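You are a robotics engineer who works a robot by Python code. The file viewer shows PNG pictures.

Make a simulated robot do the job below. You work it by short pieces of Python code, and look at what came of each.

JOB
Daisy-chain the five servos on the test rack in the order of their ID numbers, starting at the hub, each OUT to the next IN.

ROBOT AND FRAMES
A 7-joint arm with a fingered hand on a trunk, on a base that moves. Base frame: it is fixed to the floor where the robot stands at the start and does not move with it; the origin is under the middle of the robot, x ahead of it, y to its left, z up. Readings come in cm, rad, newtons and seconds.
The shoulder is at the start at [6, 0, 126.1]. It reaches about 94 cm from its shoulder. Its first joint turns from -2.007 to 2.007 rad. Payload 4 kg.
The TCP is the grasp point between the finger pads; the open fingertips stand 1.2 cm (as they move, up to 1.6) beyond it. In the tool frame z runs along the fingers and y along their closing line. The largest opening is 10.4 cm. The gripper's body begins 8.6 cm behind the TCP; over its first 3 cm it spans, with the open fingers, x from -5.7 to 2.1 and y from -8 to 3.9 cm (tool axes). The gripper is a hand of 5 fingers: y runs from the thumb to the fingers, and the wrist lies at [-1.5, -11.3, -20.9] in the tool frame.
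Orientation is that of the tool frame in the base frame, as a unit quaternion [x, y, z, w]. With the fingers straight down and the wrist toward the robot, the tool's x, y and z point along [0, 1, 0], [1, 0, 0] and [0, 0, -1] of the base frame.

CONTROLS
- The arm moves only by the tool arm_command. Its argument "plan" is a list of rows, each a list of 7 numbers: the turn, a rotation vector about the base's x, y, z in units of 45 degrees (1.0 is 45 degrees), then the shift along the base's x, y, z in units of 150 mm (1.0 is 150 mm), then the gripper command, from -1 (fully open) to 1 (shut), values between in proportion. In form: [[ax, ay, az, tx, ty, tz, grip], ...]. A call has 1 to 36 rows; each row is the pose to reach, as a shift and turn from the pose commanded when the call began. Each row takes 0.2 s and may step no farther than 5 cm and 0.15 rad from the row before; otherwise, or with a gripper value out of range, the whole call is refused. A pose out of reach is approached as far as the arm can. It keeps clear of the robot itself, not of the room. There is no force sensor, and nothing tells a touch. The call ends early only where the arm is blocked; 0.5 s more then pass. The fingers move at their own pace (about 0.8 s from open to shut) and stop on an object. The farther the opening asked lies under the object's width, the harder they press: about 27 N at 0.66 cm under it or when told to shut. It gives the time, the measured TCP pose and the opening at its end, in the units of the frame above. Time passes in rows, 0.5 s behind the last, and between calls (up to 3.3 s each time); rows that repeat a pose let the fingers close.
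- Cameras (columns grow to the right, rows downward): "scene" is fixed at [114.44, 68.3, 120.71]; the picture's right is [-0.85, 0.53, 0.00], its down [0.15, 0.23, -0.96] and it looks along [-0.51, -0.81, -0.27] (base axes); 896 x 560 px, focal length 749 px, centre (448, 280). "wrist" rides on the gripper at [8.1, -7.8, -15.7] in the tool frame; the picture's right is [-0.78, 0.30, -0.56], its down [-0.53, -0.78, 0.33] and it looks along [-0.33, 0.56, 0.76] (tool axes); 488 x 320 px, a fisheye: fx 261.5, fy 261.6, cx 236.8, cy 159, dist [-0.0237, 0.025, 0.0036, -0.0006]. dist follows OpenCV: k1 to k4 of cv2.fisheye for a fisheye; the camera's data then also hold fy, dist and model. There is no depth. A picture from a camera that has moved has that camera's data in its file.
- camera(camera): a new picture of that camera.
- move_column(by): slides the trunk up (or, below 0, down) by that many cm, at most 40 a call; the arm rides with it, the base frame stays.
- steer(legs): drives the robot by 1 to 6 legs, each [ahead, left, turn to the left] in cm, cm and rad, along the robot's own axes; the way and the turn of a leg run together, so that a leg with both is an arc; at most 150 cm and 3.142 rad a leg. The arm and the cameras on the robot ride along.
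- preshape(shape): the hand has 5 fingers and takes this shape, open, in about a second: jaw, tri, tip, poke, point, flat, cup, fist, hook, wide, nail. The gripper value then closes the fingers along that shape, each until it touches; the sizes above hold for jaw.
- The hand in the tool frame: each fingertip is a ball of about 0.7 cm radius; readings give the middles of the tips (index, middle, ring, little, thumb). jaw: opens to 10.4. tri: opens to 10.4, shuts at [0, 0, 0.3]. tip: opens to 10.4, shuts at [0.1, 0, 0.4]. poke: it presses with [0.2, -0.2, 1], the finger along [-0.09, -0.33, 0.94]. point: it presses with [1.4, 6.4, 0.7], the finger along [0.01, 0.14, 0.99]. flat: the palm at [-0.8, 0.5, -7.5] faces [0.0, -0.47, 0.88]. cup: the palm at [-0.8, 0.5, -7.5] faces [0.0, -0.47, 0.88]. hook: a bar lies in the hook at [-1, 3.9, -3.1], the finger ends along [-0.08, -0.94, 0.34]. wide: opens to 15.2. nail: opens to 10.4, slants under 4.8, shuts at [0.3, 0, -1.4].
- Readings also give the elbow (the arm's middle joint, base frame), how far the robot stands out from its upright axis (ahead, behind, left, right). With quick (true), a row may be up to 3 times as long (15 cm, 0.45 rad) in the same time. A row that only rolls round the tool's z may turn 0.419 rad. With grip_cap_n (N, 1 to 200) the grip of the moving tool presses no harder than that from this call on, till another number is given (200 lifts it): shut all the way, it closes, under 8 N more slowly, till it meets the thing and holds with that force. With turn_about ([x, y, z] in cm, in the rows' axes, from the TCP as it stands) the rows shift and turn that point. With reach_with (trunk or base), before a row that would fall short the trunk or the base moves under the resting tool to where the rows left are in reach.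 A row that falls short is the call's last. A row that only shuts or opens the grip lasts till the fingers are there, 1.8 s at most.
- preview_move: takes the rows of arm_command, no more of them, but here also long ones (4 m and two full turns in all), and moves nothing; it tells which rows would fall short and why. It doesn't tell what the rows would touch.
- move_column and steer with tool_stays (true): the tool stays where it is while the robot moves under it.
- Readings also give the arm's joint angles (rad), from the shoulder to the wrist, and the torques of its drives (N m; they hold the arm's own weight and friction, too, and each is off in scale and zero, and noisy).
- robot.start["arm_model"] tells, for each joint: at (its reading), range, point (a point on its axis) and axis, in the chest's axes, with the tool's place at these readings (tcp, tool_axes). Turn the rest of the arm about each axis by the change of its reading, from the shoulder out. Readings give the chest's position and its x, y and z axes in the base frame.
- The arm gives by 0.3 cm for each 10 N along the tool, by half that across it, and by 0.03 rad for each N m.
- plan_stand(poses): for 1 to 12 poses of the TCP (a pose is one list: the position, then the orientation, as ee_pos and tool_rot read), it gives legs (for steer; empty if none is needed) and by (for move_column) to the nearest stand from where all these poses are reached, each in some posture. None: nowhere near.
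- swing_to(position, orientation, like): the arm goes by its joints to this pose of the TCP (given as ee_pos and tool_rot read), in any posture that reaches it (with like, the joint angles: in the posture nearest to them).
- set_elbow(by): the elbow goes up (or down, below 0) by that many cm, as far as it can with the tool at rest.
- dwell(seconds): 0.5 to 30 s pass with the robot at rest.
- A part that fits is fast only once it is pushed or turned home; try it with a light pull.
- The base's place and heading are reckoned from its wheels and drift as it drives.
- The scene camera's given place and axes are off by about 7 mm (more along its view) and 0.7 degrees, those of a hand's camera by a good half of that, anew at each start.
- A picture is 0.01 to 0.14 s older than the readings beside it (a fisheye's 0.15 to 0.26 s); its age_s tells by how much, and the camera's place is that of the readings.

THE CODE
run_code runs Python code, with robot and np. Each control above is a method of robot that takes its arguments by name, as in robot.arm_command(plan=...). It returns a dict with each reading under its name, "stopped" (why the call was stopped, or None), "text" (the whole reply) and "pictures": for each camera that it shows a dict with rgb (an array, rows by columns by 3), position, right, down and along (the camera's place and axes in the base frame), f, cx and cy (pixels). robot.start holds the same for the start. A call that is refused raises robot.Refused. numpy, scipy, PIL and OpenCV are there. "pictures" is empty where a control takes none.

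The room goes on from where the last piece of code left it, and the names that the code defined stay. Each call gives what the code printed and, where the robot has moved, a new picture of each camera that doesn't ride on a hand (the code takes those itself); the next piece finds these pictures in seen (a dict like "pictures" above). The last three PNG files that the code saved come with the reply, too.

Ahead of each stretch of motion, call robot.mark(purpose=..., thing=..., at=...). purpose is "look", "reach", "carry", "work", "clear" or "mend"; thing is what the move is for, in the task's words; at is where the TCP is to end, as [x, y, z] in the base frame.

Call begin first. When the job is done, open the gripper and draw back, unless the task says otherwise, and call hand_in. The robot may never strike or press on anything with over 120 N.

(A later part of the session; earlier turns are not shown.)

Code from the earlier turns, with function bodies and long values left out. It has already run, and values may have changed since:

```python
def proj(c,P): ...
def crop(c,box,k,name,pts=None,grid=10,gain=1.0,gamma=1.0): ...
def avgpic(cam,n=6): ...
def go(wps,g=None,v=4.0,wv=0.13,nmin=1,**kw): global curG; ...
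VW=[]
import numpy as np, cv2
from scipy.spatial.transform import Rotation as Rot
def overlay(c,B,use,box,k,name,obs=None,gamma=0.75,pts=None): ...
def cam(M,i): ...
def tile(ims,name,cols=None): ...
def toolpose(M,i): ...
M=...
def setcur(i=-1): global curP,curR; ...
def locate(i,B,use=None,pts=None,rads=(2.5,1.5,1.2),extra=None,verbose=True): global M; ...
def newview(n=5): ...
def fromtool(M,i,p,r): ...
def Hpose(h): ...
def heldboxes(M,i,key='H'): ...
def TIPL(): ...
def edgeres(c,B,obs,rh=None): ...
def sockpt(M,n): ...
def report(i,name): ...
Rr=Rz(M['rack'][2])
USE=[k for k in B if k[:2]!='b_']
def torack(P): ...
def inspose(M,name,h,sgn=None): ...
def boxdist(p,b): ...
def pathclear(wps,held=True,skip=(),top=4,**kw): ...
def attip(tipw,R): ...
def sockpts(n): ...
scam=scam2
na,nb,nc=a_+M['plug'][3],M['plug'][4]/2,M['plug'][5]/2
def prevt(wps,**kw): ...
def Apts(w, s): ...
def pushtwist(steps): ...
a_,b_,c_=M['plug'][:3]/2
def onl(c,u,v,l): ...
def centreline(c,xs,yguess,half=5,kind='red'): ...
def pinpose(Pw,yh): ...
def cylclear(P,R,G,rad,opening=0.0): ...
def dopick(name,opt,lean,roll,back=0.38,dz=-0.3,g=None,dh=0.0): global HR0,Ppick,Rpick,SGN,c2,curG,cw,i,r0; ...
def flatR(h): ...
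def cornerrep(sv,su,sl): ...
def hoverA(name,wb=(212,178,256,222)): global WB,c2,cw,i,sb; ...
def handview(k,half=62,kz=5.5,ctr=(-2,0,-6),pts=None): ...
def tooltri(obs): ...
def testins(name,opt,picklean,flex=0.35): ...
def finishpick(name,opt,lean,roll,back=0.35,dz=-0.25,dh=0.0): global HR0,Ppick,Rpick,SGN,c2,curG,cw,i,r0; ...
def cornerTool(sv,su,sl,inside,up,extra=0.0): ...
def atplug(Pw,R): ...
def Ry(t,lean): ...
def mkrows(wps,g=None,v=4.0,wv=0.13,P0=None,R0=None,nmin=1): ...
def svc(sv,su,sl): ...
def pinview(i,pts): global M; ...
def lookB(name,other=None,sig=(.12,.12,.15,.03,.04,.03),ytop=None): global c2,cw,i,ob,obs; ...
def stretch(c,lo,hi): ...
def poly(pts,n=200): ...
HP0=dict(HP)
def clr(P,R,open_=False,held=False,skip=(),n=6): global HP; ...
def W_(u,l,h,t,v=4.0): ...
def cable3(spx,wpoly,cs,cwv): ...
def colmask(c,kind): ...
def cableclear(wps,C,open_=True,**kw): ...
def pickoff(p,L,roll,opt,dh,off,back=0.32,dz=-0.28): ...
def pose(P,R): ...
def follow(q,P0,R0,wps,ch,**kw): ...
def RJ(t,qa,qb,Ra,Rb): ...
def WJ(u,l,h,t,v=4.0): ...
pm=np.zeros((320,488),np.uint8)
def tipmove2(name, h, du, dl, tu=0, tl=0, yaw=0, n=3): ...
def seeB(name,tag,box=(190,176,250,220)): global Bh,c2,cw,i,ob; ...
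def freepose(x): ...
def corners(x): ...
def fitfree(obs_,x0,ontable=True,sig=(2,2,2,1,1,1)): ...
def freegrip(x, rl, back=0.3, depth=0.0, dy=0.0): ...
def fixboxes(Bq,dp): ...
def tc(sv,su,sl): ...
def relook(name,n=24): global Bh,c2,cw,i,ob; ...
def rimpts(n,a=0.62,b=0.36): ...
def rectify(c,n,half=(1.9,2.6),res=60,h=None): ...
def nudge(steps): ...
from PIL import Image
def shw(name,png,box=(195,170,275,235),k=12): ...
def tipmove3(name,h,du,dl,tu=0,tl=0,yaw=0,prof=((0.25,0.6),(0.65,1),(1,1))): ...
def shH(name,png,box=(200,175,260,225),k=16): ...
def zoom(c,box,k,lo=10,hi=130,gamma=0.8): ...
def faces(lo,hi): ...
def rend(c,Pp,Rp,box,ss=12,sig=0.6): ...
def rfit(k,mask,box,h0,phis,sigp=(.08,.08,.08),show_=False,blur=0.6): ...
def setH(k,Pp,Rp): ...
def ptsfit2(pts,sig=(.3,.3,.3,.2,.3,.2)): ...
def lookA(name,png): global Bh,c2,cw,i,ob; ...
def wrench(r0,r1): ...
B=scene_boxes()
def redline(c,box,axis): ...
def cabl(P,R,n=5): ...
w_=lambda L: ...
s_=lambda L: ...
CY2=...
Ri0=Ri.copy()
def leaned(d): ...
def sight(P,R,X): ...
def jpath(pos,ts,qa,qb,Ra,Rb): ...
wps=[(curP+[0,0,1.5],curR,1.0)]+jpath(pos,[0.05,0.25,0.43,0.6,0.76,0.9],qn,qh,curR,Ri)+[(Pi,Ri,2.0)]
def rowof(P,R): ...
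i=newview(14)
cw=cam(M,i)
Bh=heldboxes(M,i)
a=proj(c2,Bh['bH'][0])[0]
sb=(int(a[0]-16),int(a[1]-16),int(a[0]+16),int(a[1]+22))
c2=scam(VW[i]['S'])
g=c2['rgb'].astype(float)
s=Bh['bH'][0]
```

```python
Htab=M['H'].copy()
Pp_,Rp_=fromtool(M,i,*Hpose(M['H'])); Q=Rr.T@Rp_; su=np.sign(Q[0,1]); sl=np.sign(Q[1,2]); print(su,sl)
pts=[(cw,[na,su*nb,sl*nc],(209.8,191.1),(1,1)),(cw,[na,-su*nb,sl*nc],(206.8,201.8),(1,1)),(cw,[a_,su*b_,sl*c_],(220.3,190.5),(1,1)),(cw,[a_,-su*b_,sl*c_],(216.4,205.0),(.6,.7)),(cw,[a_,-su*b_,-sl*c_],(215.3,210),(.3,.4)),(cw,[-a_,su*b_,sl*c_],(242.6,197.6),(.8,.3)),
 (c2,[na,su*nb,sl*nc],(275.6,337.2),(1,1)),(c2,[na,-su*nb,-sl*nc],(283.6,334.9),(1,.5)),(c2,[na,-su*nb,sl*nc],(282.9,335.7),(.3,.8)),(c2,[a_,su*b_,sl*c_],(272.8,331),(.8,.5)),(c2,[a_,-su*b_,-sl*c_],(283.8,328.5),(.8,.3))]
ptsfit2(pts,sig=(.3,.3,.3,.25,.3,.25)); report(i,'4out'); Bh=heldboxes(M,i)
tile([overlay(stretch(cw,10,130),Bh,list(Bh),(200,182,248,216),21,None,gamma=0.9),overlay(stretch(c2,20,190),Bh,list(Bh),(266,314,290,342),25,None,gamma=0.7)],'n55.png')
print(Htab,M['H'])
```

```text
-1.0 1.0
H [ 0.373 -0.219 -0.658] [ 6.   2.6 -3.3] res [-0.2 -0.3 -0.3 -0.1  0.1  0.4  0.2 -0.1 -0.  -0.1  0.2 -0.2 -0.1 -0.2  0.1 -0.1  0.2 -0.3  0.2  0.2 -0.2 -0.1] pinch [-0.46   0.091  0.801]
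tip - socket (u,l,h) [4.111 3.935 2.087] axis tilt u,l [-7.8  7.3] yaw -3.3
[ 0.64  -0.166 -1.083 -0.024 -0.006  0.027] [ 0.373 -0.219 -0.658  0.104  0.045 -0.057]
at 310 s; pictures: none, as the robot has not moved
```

View /workdir/runs/start0/n55.png

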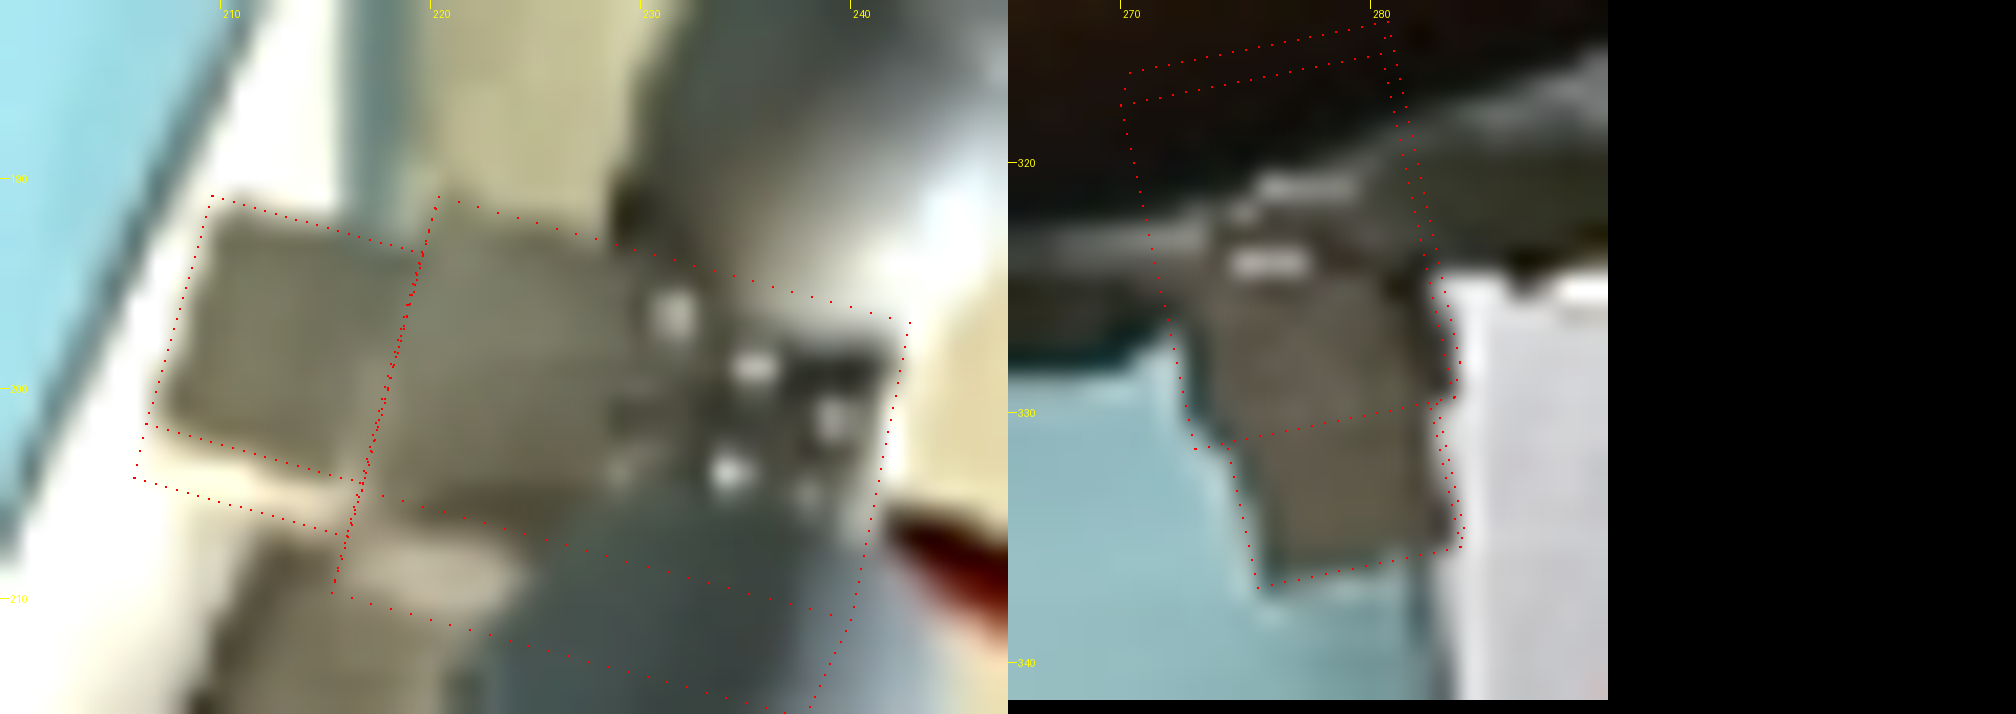

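```python
setcur(i)
Pi,Ri0=inspose(M,'4out',1.0)
def ori(tu,tl,yaw): return Rot.from_rotvec(Rr@np.radians([tl,-tu,yaw])).as_matrix()@Ri0
for tu,tl,yaw in ((0,0,0),(0,3,0),(0,5,0),(1,4,-1),(0,7,0)):
    R=ori(tu,tl,yaw); zz=Rr.T@R[:,2]
    for h in (0.3,-0.72-0.25):
        P=attip(sockpt(M,'4out')+[0,0,h],R); print((tu,tl,yaw),h,'lean %.0f'%np.degrees(np.arctan2(zz[1],-zz[2])),'cam',torack(P+R@[8.1,-7.8,-15.7]).round(1),clr(P,R,skip=('cam',),n=5))
print({k:(torack(B[k][0]).round(2),B[k][2]) for k in ('s1','k11','shub','khub1')})
```

```text
(0, 0, 0) 0.3 lean -65 cam [-4.8 14.4  3.7] [('idx', 0.8, 'b_4in'), ('thumb', 1.0, 'b_4in'), ('mdip', 1.7, 'b_4in'), ('dip', 1.7, 'b_4in'), ('tip', 2.2, 's4')]
(0, 0, 0) -0.97 lean -65 cam [-4.8 14.4  2.4] [('thumb', 0.1, 's4'), ('idx', 0.3, 's4'), ('mdip', 0.4, 'b_4in'), ('dip', 1.0, 's4'), ('mtip', 1.2, 'b_4in')]
(0, 3, 0) 0.3 lean -62 cam [-4.8 14.4  4.5] [('idx', 1.0, 'b_4in'), ('thumb', 1.1, 'b_4in'), ('dip', 1.8, 'b_4in'), ('mdip', 1.8, 'b_4in'), ('tip', 2.2, 's4')]
(0, 3, 0) -0.97 lean -62 cam [-4.8 14.4  3.3] [('thumb', 0.1, 's4'), ('idx', 0.3, 's4'), ('mdip', 0.6, 'b_4in'), ('dip', 1.0, 's4'), ('mtip', 1.4, 'b_4in')]
(0, 5, 0) 0.3 lean -60 cam [-4.8 14.4  5.1] [('idx', 1.0, 'b_4in'), ('thumb', 1.2, 'b_4in'), ('dip', 1.8, 'b_4in'), ('mdip', 1.9, 'b_4in'), ('tip', 2.2, 's4')]
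(0, 5, 0) -0.97 lean -60 cam [-4.8 14.4  3.8] [('thumb', 0.1, 's4'), ('idx', 0.4, 's4'), ('mdip', 0.7, 'b_4in'), ('dip', 1.1, 's4'), ('tip', 1.4, 's4')]
(1, 4, -1) 0.3 lean -62 cam [-4.5 14.6  4.6] [('idx', 1.0, 'b_4in'), ('thumb', 1.1, 'b_4in'), ('dip', 1.8, 'b_4in'), ('mdip', 1.8, 'b_4in'), ('tip', 2.2, 's4')]
(1, 4, -1) -0.97 lean -62 cam [-4.5 14.6  3.4] [('thumb', 0.1, 's4'), ('idx', 0.4, 's4'), ('mdip', 0.6, 'b_4in'), ('dip', 1.1, 's4'), ('tip', 1.4, 's4')]
(0, 7, 0) 0.3 lean -58 cam [-4.8 14.3  5.6] [('idx', 1.1, 'b_4in'), ('thumb', 1.2, 'b_4in'), ('dip', 1.9, 'b_4in'), ('mdip', 2.0, 'b_4in'), ('tip', 2.3, 's4')]
(0, 7, 0) -0.97 lean -58 cam [-4.8 14.3  4.4] [('thumb', 0.1, 's4'), ('idx', 0.4, 's4'), ('mdip', 0.8, 'b_4in'), ('dip', 1.1, 's4'), ('tip', 1.4, 's4')]
{'s1': (array([-4.47, 10.48,  2.09]), array([1.672, 2.298, 1.436])), 'k11': (array([-4.47, 12.99,  1.48]), array([1.191, 0.209, 0.824])), 'shub': (array([ 4.49, 10.48,  2.09]), array([1.672, 2.298, 1.436])), 'khub1': (array([ 4.49, 12.99,  1.48]), array([1.191, 0.209, 0.824]))}
at 310 s; pictures: none, as the robot has not moved
```

```python
CR=np.array([[-0.78,0.30,-0.56],[-0.53,-0.78,0.33],[-0.33,0.56,0.76]]).T
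def cambox(P,R,hs=(1.35,1.35,1.25)): return (P+R@(np.array([8.1,-7.8,-15.7])-CR[:,2]*(hs[2]+0.05)),R@CR,np.array(hs))
ims=[]
for k in (i,233,242):
    c=scam(VW[k]['S']); Bq={'c':cambox(*toolpose(M,k))}; a=proj(c,Bq['c'][0])[0]
    ims.append(overlay(c,Bq,['c'],(int(a[0]-30),int(a[1]-35),int(a[0]+30),int(a[1]+25)),10,None,gamma=0.55))
tile(ims,'n56.png')
Ri=ori(1,6,-1.5); Pi=attip(sockpt(M,'4out')+[0,0,1.0],Ri)
wps=[W_(9.5,0.6,6.9,0.4,1.5),W_(8.4,-1.2,6.5,0.8,1.5),(Pi,Ri,1.3)]
print(prevt(wps)); pathclear(wps,top=5); cableclear(wps,CY2,open_=False)
for w in wps: print('IP',torack(w[0]+w[1]@HP0['tip'][0]).round(1),'tmp',torack(w[0]+w[1]@HP0['tmp'][0]).round(1))
def boxgap(b):
    g=np.array([[x,y,z] for x in np.linspace(-1,1,5) for y in np.linspace(-1,1,5) for z in np.linspace(-1,1,5)])*b[2]@b[1].T+b[0]
    return sorted([(round(float(min(boxdist(p,bb) for p in g)),2),n) for n,bb in B.items()])[:3]
for tl in (0,2,4,6):
    R=ori(1,tl,-1.5); print(tl,boxgap(cambox(attip(sockpt(M,'4out')+[0,0,-1.0],R),R)))
```

```text
(6, 'every row is in reach')
rows 6 [('cam', (0.5, 'b_1in', 5)), ('nose', (1.0, 's4', 6)), ('tip', (1.3, 'b_4in', 3)), ('idx', (1.5, 'b_4in', 6)), ('thumb', (1.5, 'b_4in', 6)), ('plug', (2.0, 's4', 6)), ('dip', (2.2, 'b_4in', 6))]
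cable [('rdip', (-0.6, 6)), ('mdip', (-0.5, 6)), ('tip', (-0.3, 2)), ('ldip', (-0.2, 6)), ('mtip', (0.4, 6)), ('tmp', (0.8, 3))]
IP [5.6 2.  7.9] tmp [4.8 4.8 9.6]
IP [4.4 0.2 7.2] tmp [3.5 2.9 8.8]
IP [ 0.8 -0.1  6.6] tmp [-0.2  2.7  8.2]
0 [(-0.1, 'plate'), (0.42, 'k11'), (0.83, 's1')]
2 [(0.45, 'k11'), (0.49, 'plate'), (0.86, 's1')]
4 [(0.46, 'k11'), (0.88, 's1'), (1.09, 'plate')]
6 [(0.69, 'k11'), (0.87, 's1'), (1.67, 'plate')]
at 310 s; pictures: scene, n56.png
```

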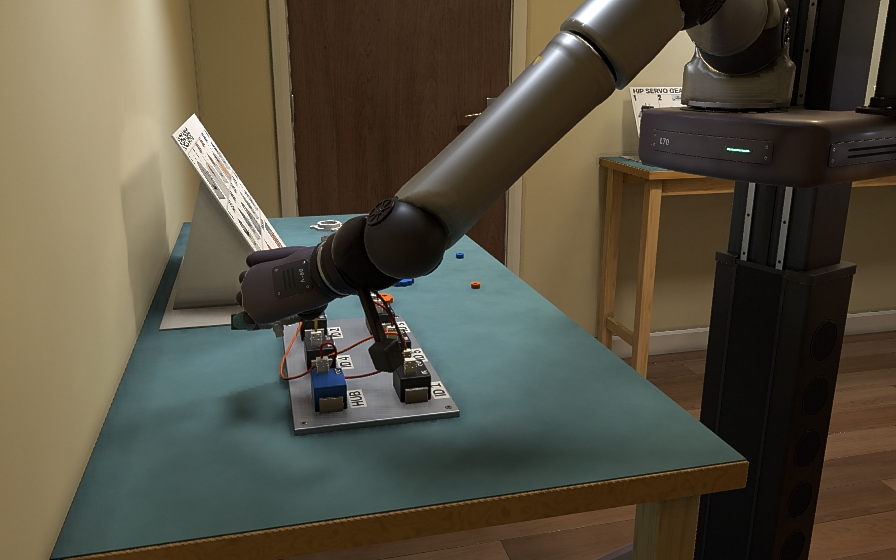

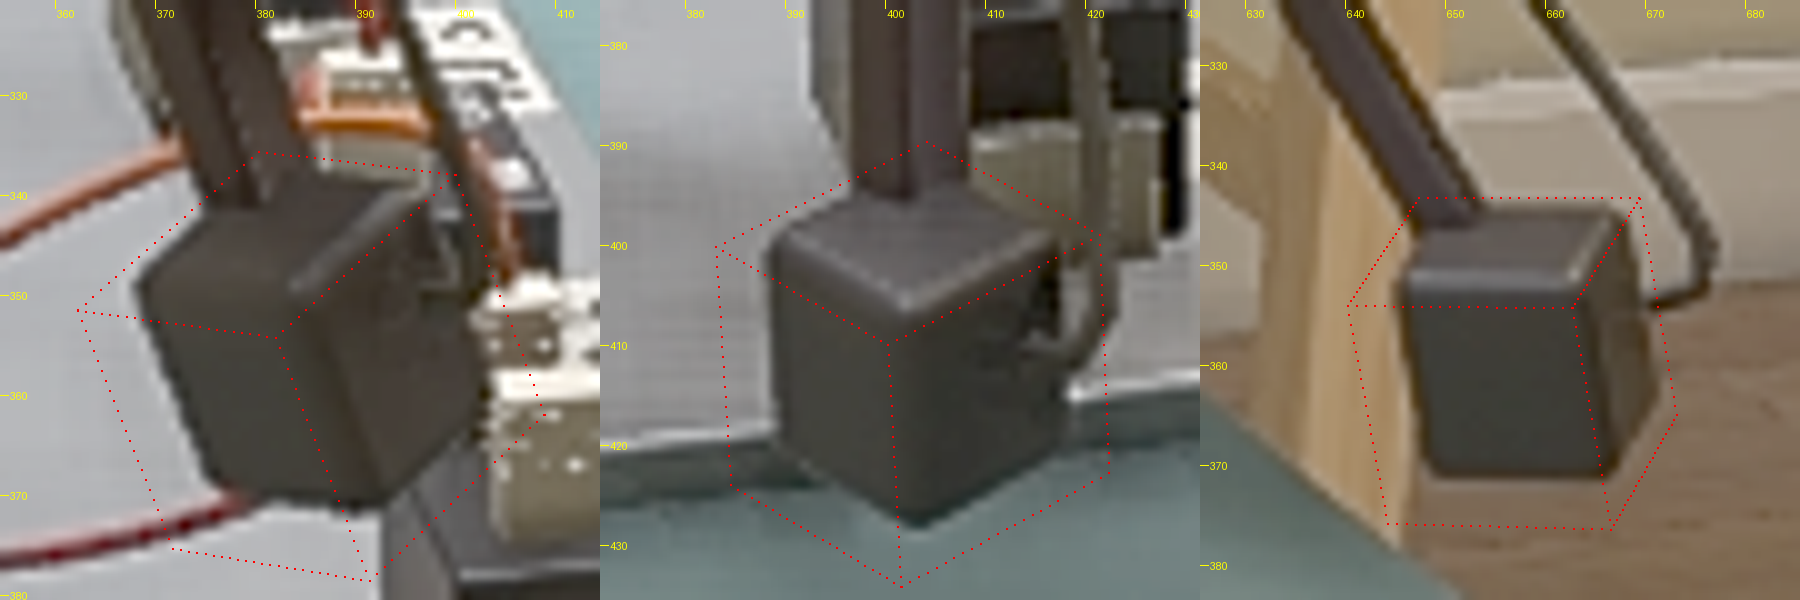

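```python
Ri=ori(1,5,-1); Pi=attip(sockpt(M,'4out')+[0,0,1.0],Ri)
wps=[W_(9.5,0.6,6.9,0.4,1.5),W_(8.4,-1.2,6.6,0.8,1.5),(Pi,Ri,1.3)]
go(wps)
USE2=[k for k in USE]; print(USE2)
i=newview(2); i=newview(14); VW[i]['S']=avgpic('scene',30); ob=locate(i,B,USE+['b_hub','b_4in'],extra=pm>0,rads=(4,3,2,1.5,1.2)); cw=cam(M,i); c2=scam(VW[i]['S']); Bh=heldboxes(M,i); report(i,'4out')
a=proj(c2,Bh['bH'][0])[0]; sb=(int(a[0]-16),int(a[1]-12),int(a[0]+16),int(a[1]+26))
tile([overlay(stretch(cw,10,130),Bh,list(Bh),(190,175,250,222),15,None,gamma=0.8,pts=proj(cw,sockpts('4out'))),overlay(c2,Bh,list(Bh),sb,19,None,gamma=0.6,pts=proj(c2,sockpts('4out')))],'n57.png')
Image.fromarray(np.clip((cw['rgb']/255.)**0.7*255,0,255).astype(np.uint8)).resize((1464,960),Image.LANCZOS).save('n58.png')
```

```text
t 312.1 stopped None pos [83.6, -13.05, 91.37] rot [0.69, 0.516, -0.354, 0.364] w 0.33 tips [0.44, 0.89, -1.16] [0.23, -1.34, -1.55]
  q [-0.686, 1.609, -0.838, 1.354, -0.911, 0.531, 1.405] tau [-0.66, -19.87, -7.1, -0.92, -0.19, 1.08, -0.03] elbow [53.06, 22.2, 124.69] chest [20.28, 0.25, 125.98]
  rows 6 err [ 0.09 -0.15  0.17] [ 0.06 -0.16 -0.22]
['plate', 'shub', 'khub1', 'khub-1', 's4', 'k41', 'k4-1', 's2', 'k21', 'k2-1', 's1', 'k11', 'k1-1', 's5', 'k51', 'k5-1', 's3', 'k31', 'k3-1']
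view 269 n 416 rms 1.0 corr [-0.072 -0.16   0.12  -0.     0.003 -0.001] tool [ 83.748 -13.037  91.293]
tip - socket (u,l,h) [ 0.276 -0.057  1.096] axis tilt u,l [1.3 4.9] yaw -1.1
at 312 s; pictures: scene, n57.png, n58.png
```

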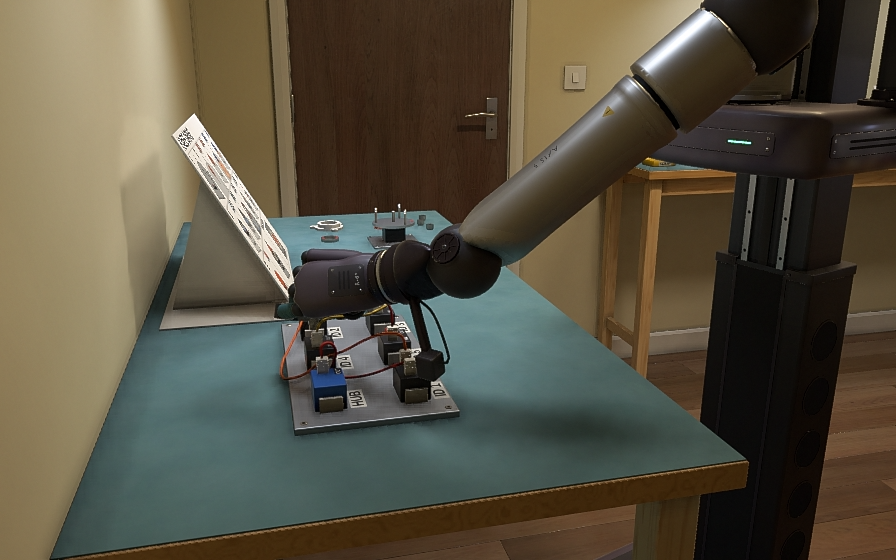

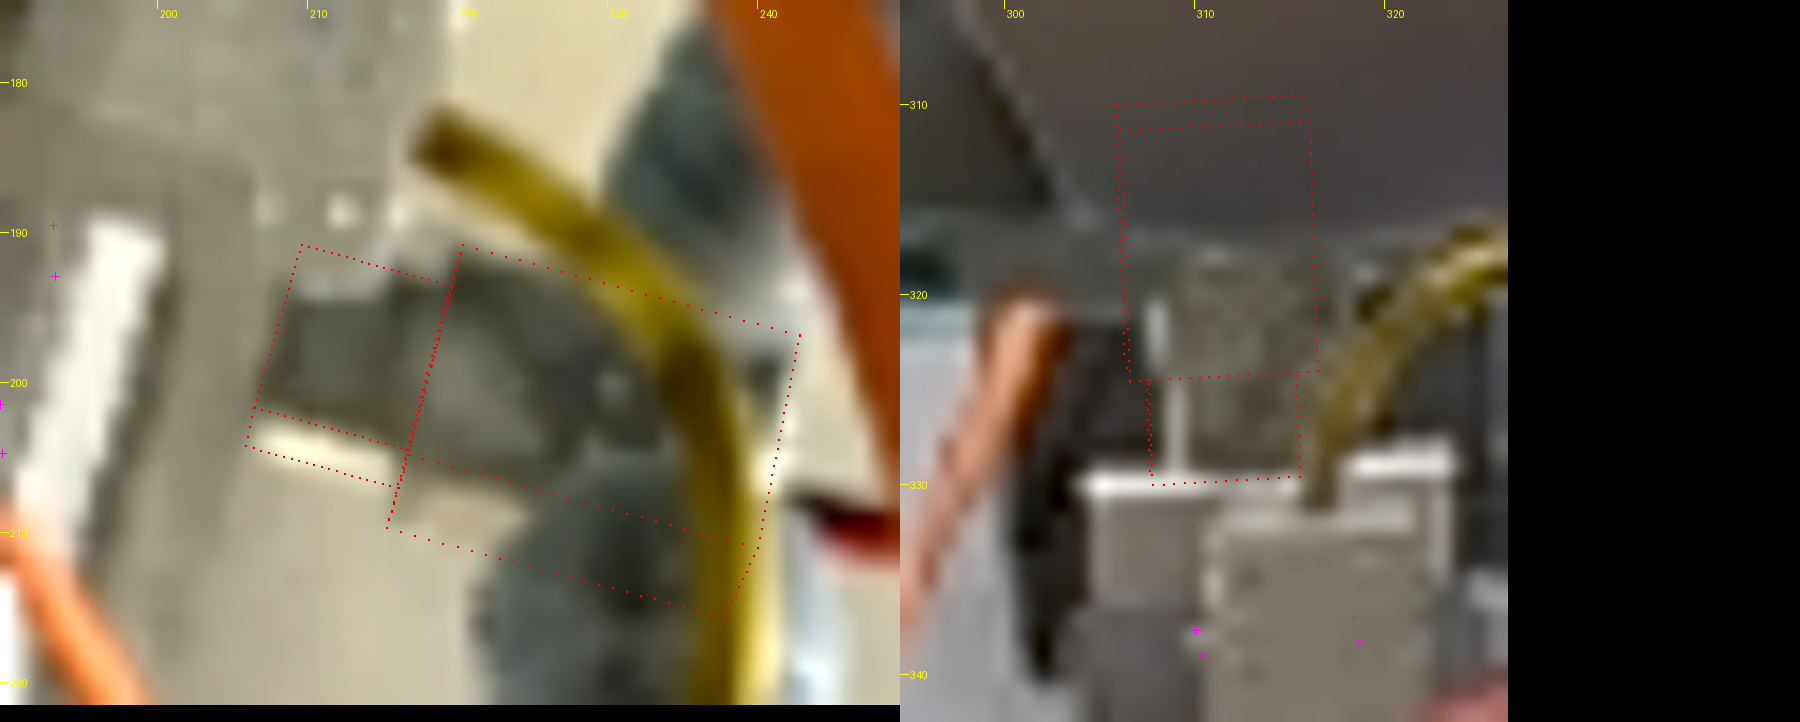

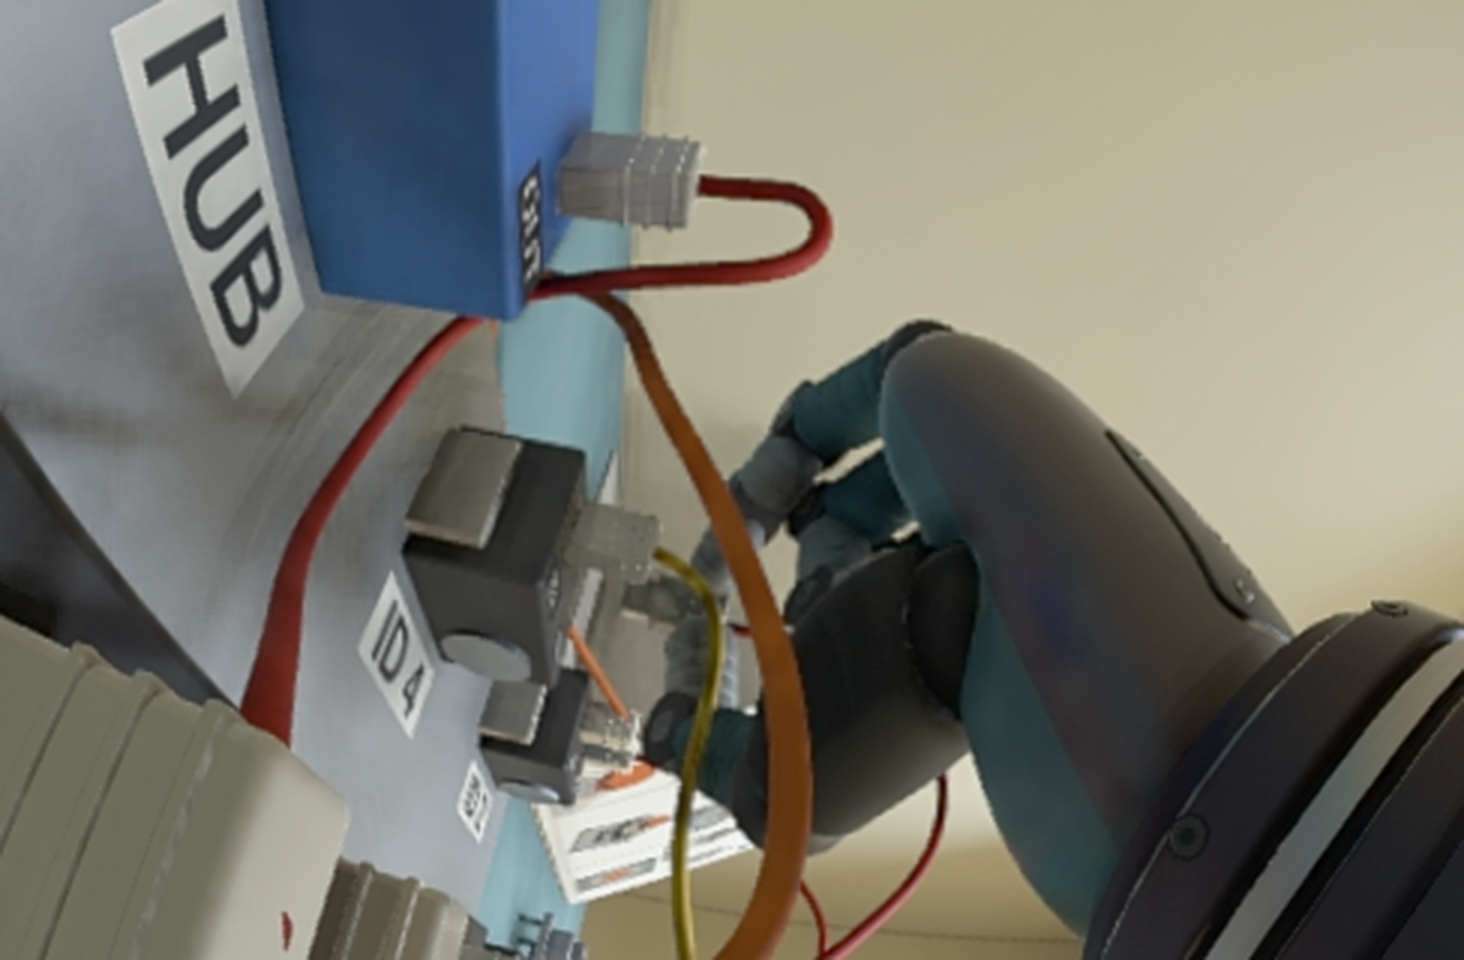

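```python
tile([crop(stretch(cw,10,140),(186,184,236,216),20,None,gamma=0.9,grid=5,pts=proj(cw,sockpts('4out'))),crop(stretch(c2,10,150),(302,314,326,340),25,None,gamma=0.7,grid=5)],'n59.png')
overlay(stretch(cw,5,140),B,['s4','k41','k4-1','b_4in','s2','k21','b_2in','b_2out'],(125,130,245,275),8,'n60.png',gamma=0.8,pts=proj(cw,sockpts('4out')))
g=c2['rgb'].astype(float); print('   ',np.arange(304,320))
for y in range(319,333): print(y,g[y,304:320].mean(1).round().astype(int))
s=sockpt(M,'4out')
for nm,c in (('w',cw),('s',c2)): print(nm,[ (proj(c,[s+Rr@np.eye(3)[k]])[0]-proj(c,[s])[0]).round(2) for k in range(3)])
print(torack(cw['position']))
```

```text
[304 305 306 307 308 309 310 311 312 313 314 315 316 317 318 319]
319 [32 28 29 28 27 35 45 36 38 40 45 32 31 33 45 73]
320 [33 33 33 30 44 38 52 51 44 45 41 45 34 30 44 20]
321 [ 39  42  45  31 108  41  42  41  49  41  43  37  26  22  45  10]
322 [ 13  16  11  19 110  50  41  50  44  51  32  36  38  36  43  44]
323 [20 17  9 17 86 53 46 52 51 55 35 37 35 55 48 42]
324 [14  9 11 14 51 56 55 58 53 45 33 35 53 44 53 44]
325 [14  9 18 16 20 87 46 50 38 28 30 43 41 57 41 52]
326 [  9  12  18  18  23 109  48  51  40  26  27  38  38  40  39  58]
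327 [  8  18  18  15  22 108  42  46  36  29  41  40  45  31  33  26]
328 [ 11  10  11   7  15 104  32  26  32  33  36  34  57  29  28  49]
329 [  9  57  50  46  50 120  48  34  29  33  29  39  50  29  99 220]
330 [ 65 235 219 213 206 199 174 123 103 132 122 163  54  27  89  87]
331 [ 18 105  81  73  67  64  59  57  93 109 116  98  35  31  92 101]
332 [ 11  74  66  61  61  59  56  84 123 140 141 118  96 100 127 129]
w [array([  3.57, -11.77]), array([-0.39, -7.84]), array([14.17,  3.07])]
s [array([-8.45,  0.72]), array([0.7 , 2.91]), array([-0.4 , -7.85])]
[-3.959 14.19   6.257]
at 312 s; pictures: n59.png, n60.png
```

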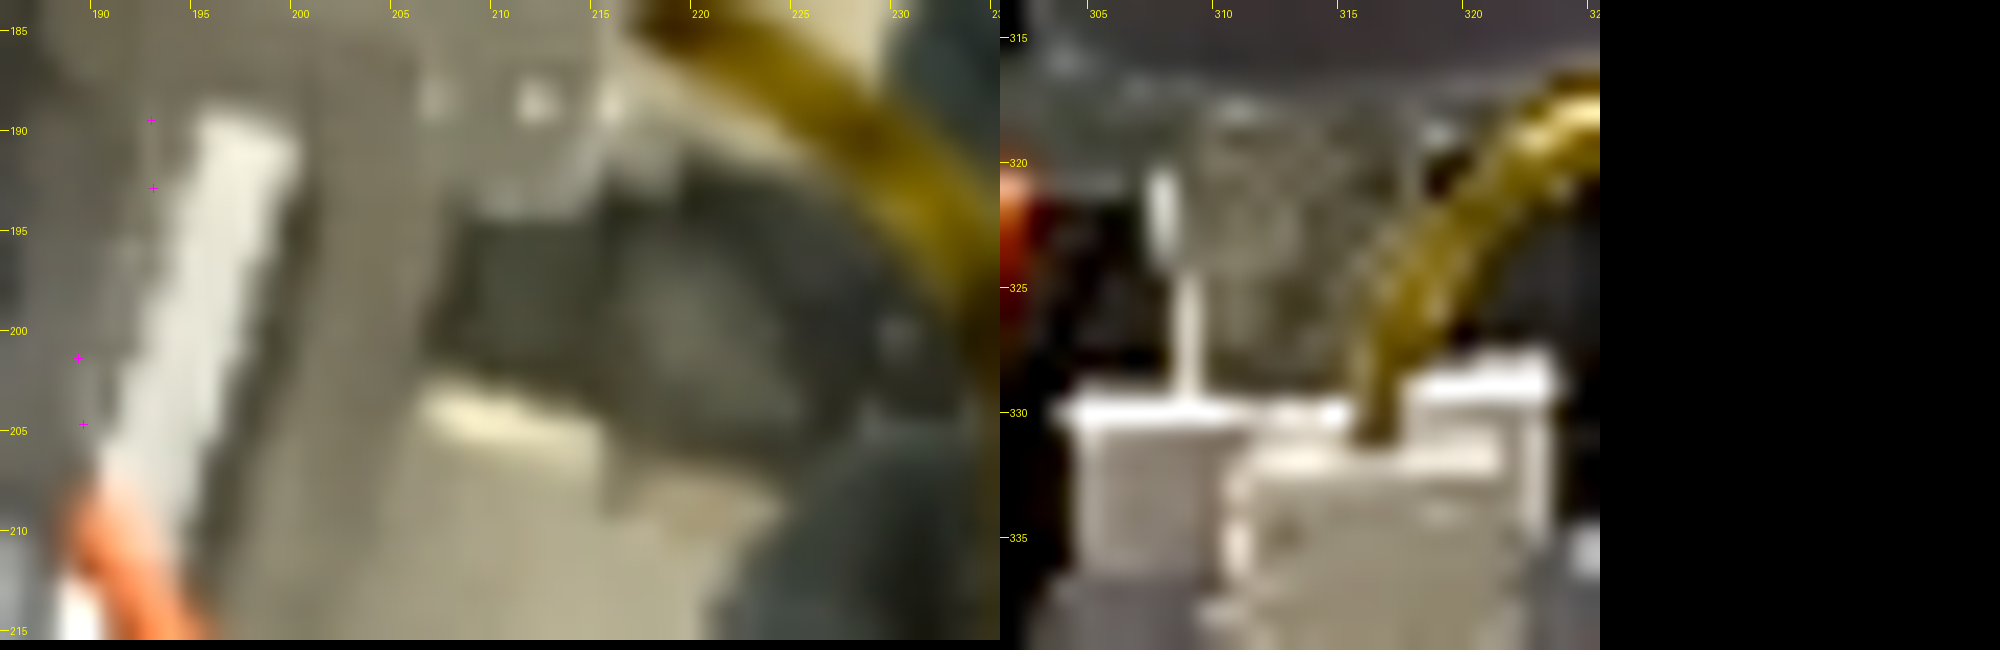

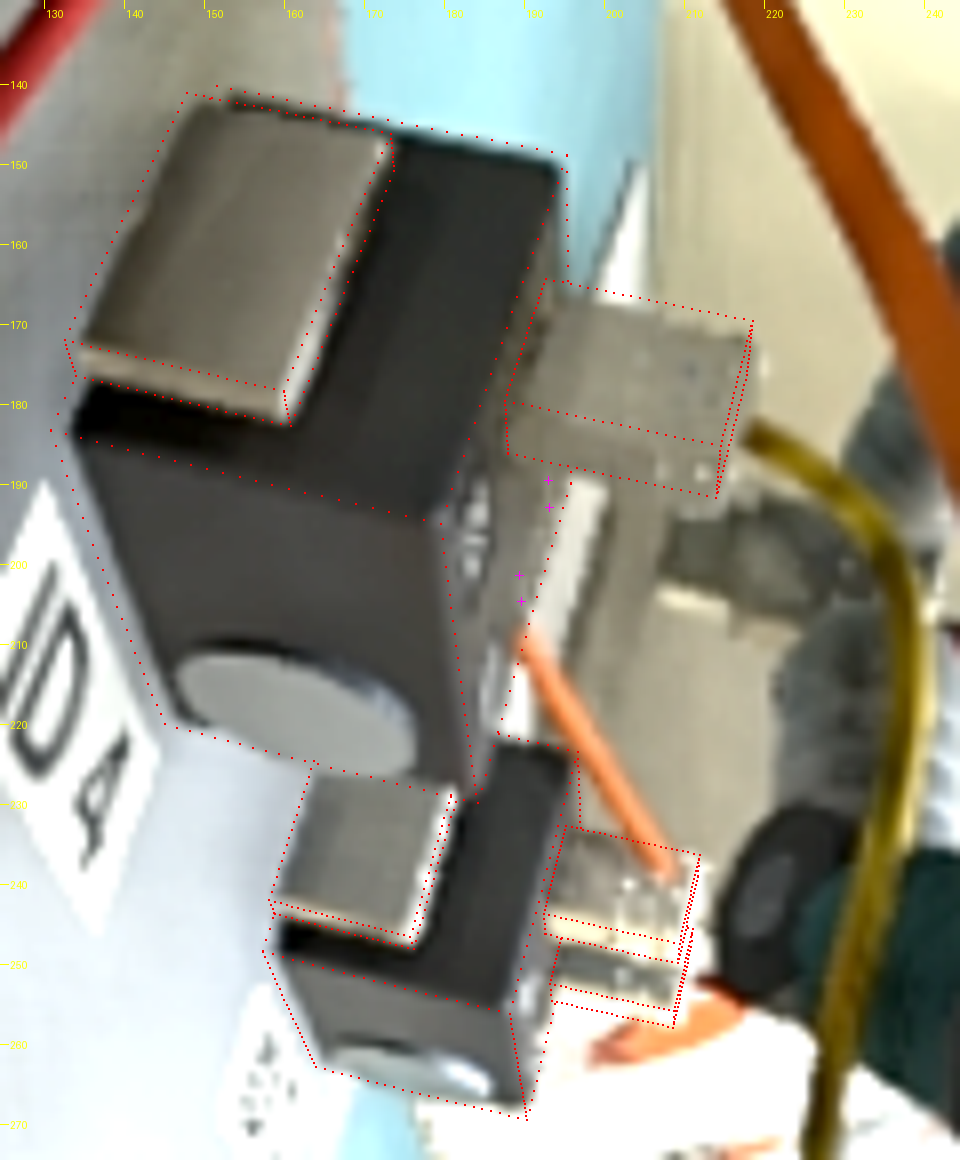

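```python
B4={k:B[k] for k in ('s4','k41','b_4in')}
tile([overlay(stretch(cw,5,150),B,['s4','b_4in'],(176,142,226,232),11,None,gamma=0.8,pts=proj(cw,sockpts('4out'))),crop(stretch(cw,5,150),(176,142,226,232),11,None,gamma=0.8,grid=5)],'n61.png')
cq=scam(VW[259]['S'])
tile([overlay(cq,B,['s4','k41','b_4in'],(298,324,340,372),18,None,gamma=0.6,pts=proj(cq,sockpts('4out'))),crop(cq,(298,324,340,372),18,None,gamma=0.6,grid=5)],'n62.png')
Pb,Rb,hb=B['b_4in']
for nm,c in (('w',cw),('s',c2)):
    print(nm,{(x,y,z):proj(c,[Pb+Rr@[x*b_,y*c_,z*a_]])[0].round(1).tolist() for x in (1,-1) for y in (1,-1) for z in (1,-1)})
```

```text
w {(1, 1, 1): [218.6, 169.6], (1, 1, -1): [192.7, 164.4], (1, -1, 1): [217.9, 176.4], (1, -1, -1): [192.9, 171.2], (-1, 1, 1): [214.6, 185.3], (-1, 1, -1): [187.6, 179.6], (-1, -1, 1): [214.0, 191.7], (-1, -1, -1): [188.0, 186.2]}
s {(1, 1, 1): [310.8, 334.1], (1, 1, -1): [311.4, 347.1], (1, -1, 1): [310.3, 332.0], (1, -1, -1): [311.0, 345.0], (-1, 1, 1): [320.9, 333.2], (-1, 1, -1): [321.5, 346.2], (-1, -1, 1): [320.4, 331.2], (-1, -1, -1): [321.0, 344.1]}
at 312 s; pictures: n61.png, n62.png
```

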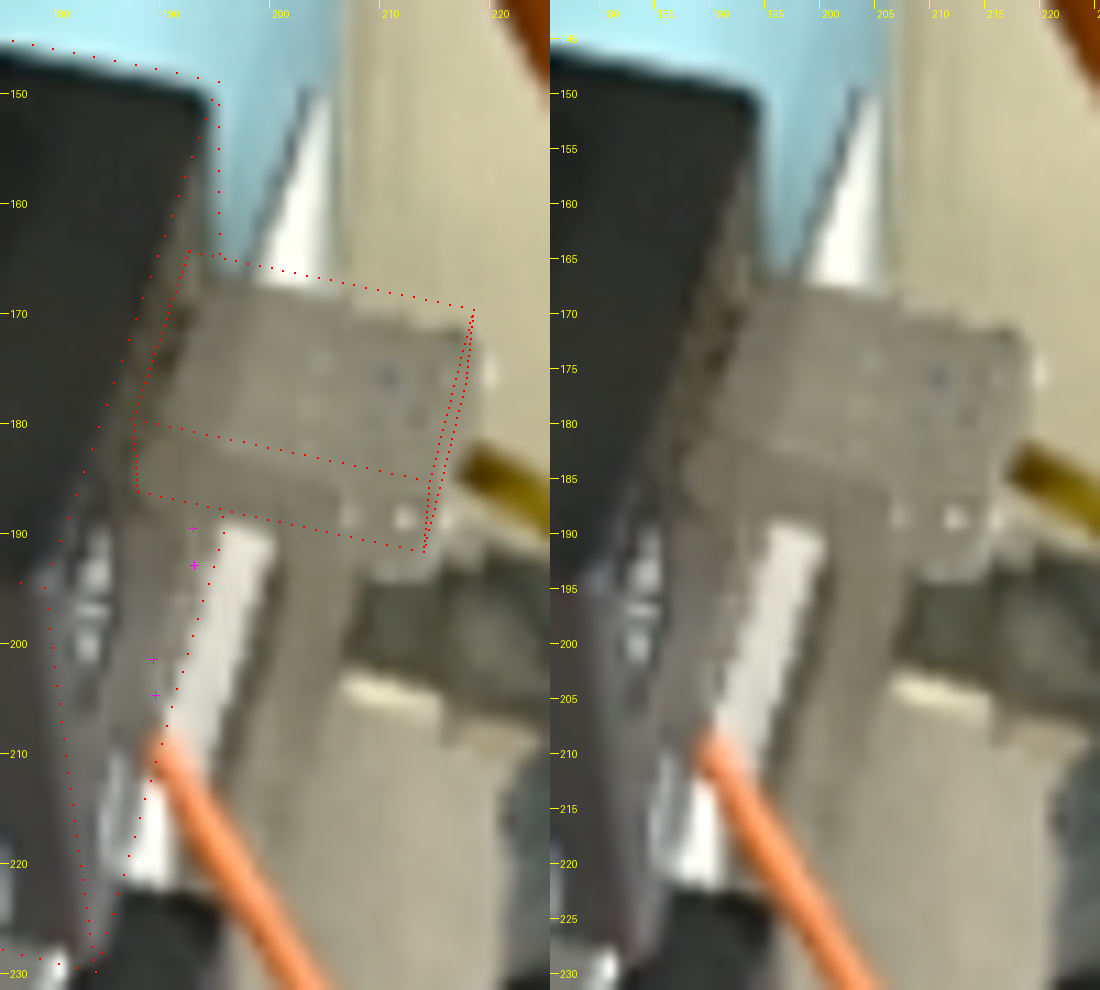

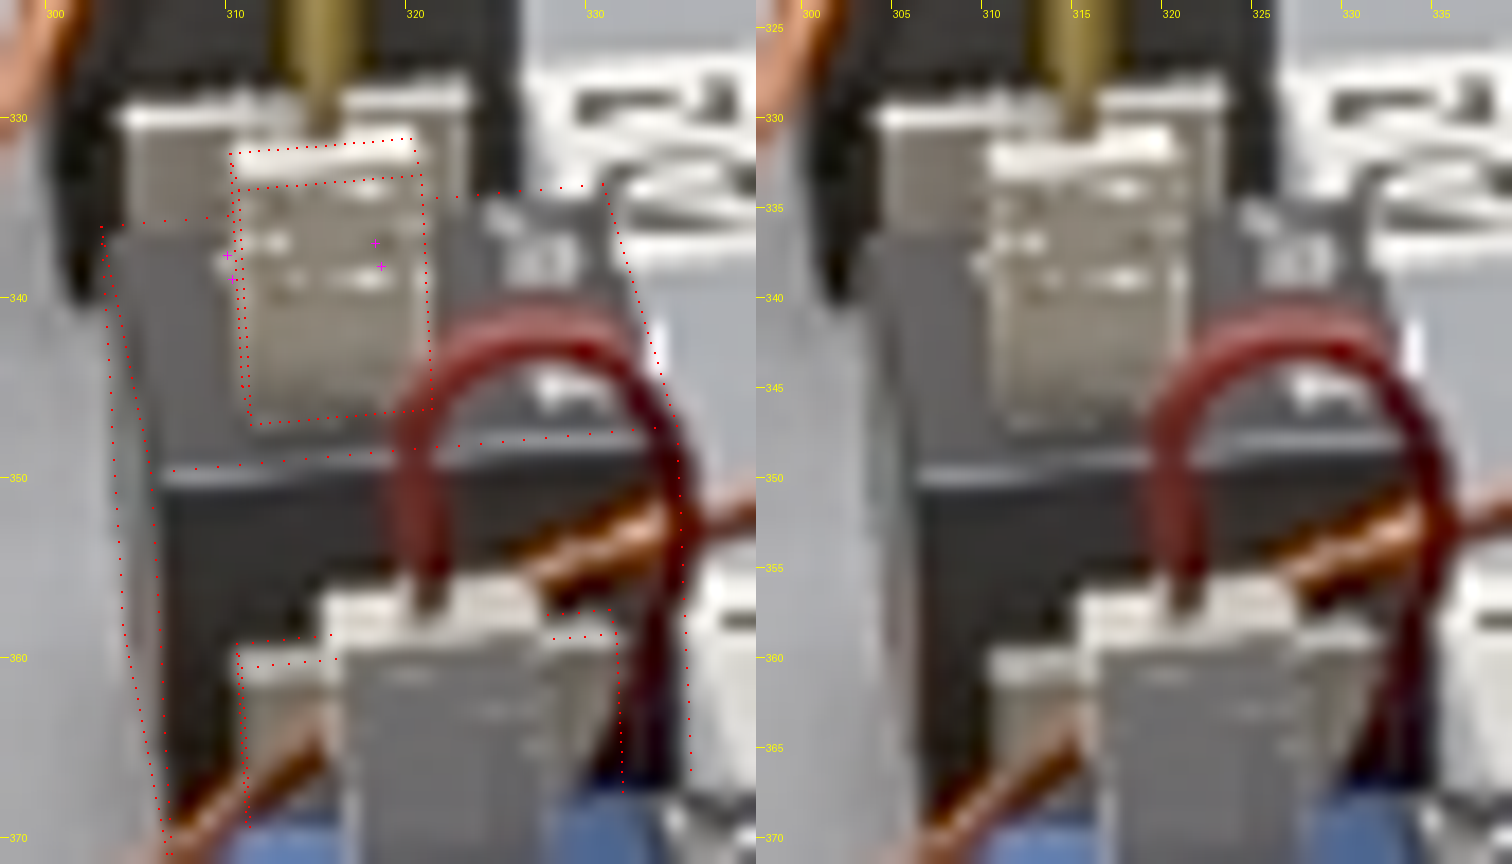

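```python
Pp_,Rp_=fromtool(M,i,*Hpose(M['H'])); tipw=sockpt(M,'4out')+Rr@[0.125,0.08,1.17]
setH(i,tipw-Rp_[:,0]*TIPL(),Rp_); report(i,'4out')
tipmove2('4out',0.25,-0.02,0.0,tu=0,tl=-1.5,yaw=0.5,n=3)
def lookO(png):
    global i,cw,c2,ob,Bh
    vp=M['v%d'%i].copy(); i=newview(2); i=newview(20); VW[i]['S']=avgpic('scene',24); best=None
    for v in (vp,np.zeros(6)):
        M['v%d'%i]=v.copy(); o=locate(i,B,USE+['b_hub'],extra=pm>0,rads=(4,3,2,1.5,1.2),verbose=False)
        rr=edgeres(cam(M,i),B,o); sc=(np.abs(rr)<0.5).sum(); print('score',sc,M['v%d'%i].round(3))
        if best is None or sc>best[0]: best=(sc,M['v%d'%i].copy(),o)
    M['v%d'%i]=best[1]; ob=best[2]; cw=cam(M,i); c2=scam(VW[i]['S']); Bh=heldboxes(M,i); report(i,'4out'); print('cam',torack(cw['position']))
    box=(196,176,246,220)
    tile([overlay(stretch(cw,10,140),{**B,**Bh},list(Bh)+['s4'],box,14,None,gamma=0.8,pts=proj(cw,sockpts('4out'))),crop(stretch(cw,10,140),box,14,None,gamma=0.8,grid=5),overlay(stretch(c2,10,150),Bh,list(Bh),(302,314,326,344),20,None,gamma=0.7,pts=proj(c2,sockpts('4out')))],png)
lookO('n63.png')
overlay(stretch(cw,5,140),B,['s4','k41','k4-1','b_4in','s2','k21','b_2in','b_2out'],(135,130,265,275),7,'n64.png',gamma=0.8,pts=proj(cw,sockpts('4out')))
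```

```text
tip - socket (u,l,h) [0.125 0.08  1.17 ] axis tilt u,l [1.3 4.9] yaw -1.1
shift [-0.145 -0.08  -0.92 ]
t 313.2 stopped None pos [83.24, -13.21, 90.5] rot [0.684, 0.515, -0.359, 0.372] w 0.33 tips [0.44, 0.89, -1.16] [0.23, -1.34, -1.55]
  q [-0.689, 1.646, -0.84, 1.335, -0.911, 0.545, 1.417] tau [-0.05, -18.8, -7.52, -0.6, -0.34, 0.97, 0.11] elbow [52.99, 22.14, 123.43] chest [20.29, 0.24, 125.98]
score 222 [-0.005 -0.242 -0.01  -0.002  0.    -0.006]
score 208 [-0.078 -0.198 -0.072  0.     0.006 -0.002]
tip - socket (u,l,h) [-0.161 -0.074  0.223] axis tilt u,l [1.1 3.7] yaw -1.0
cam [-4.267 14.052  5.011]
at 313 s; pictures: scene, n64.png
```

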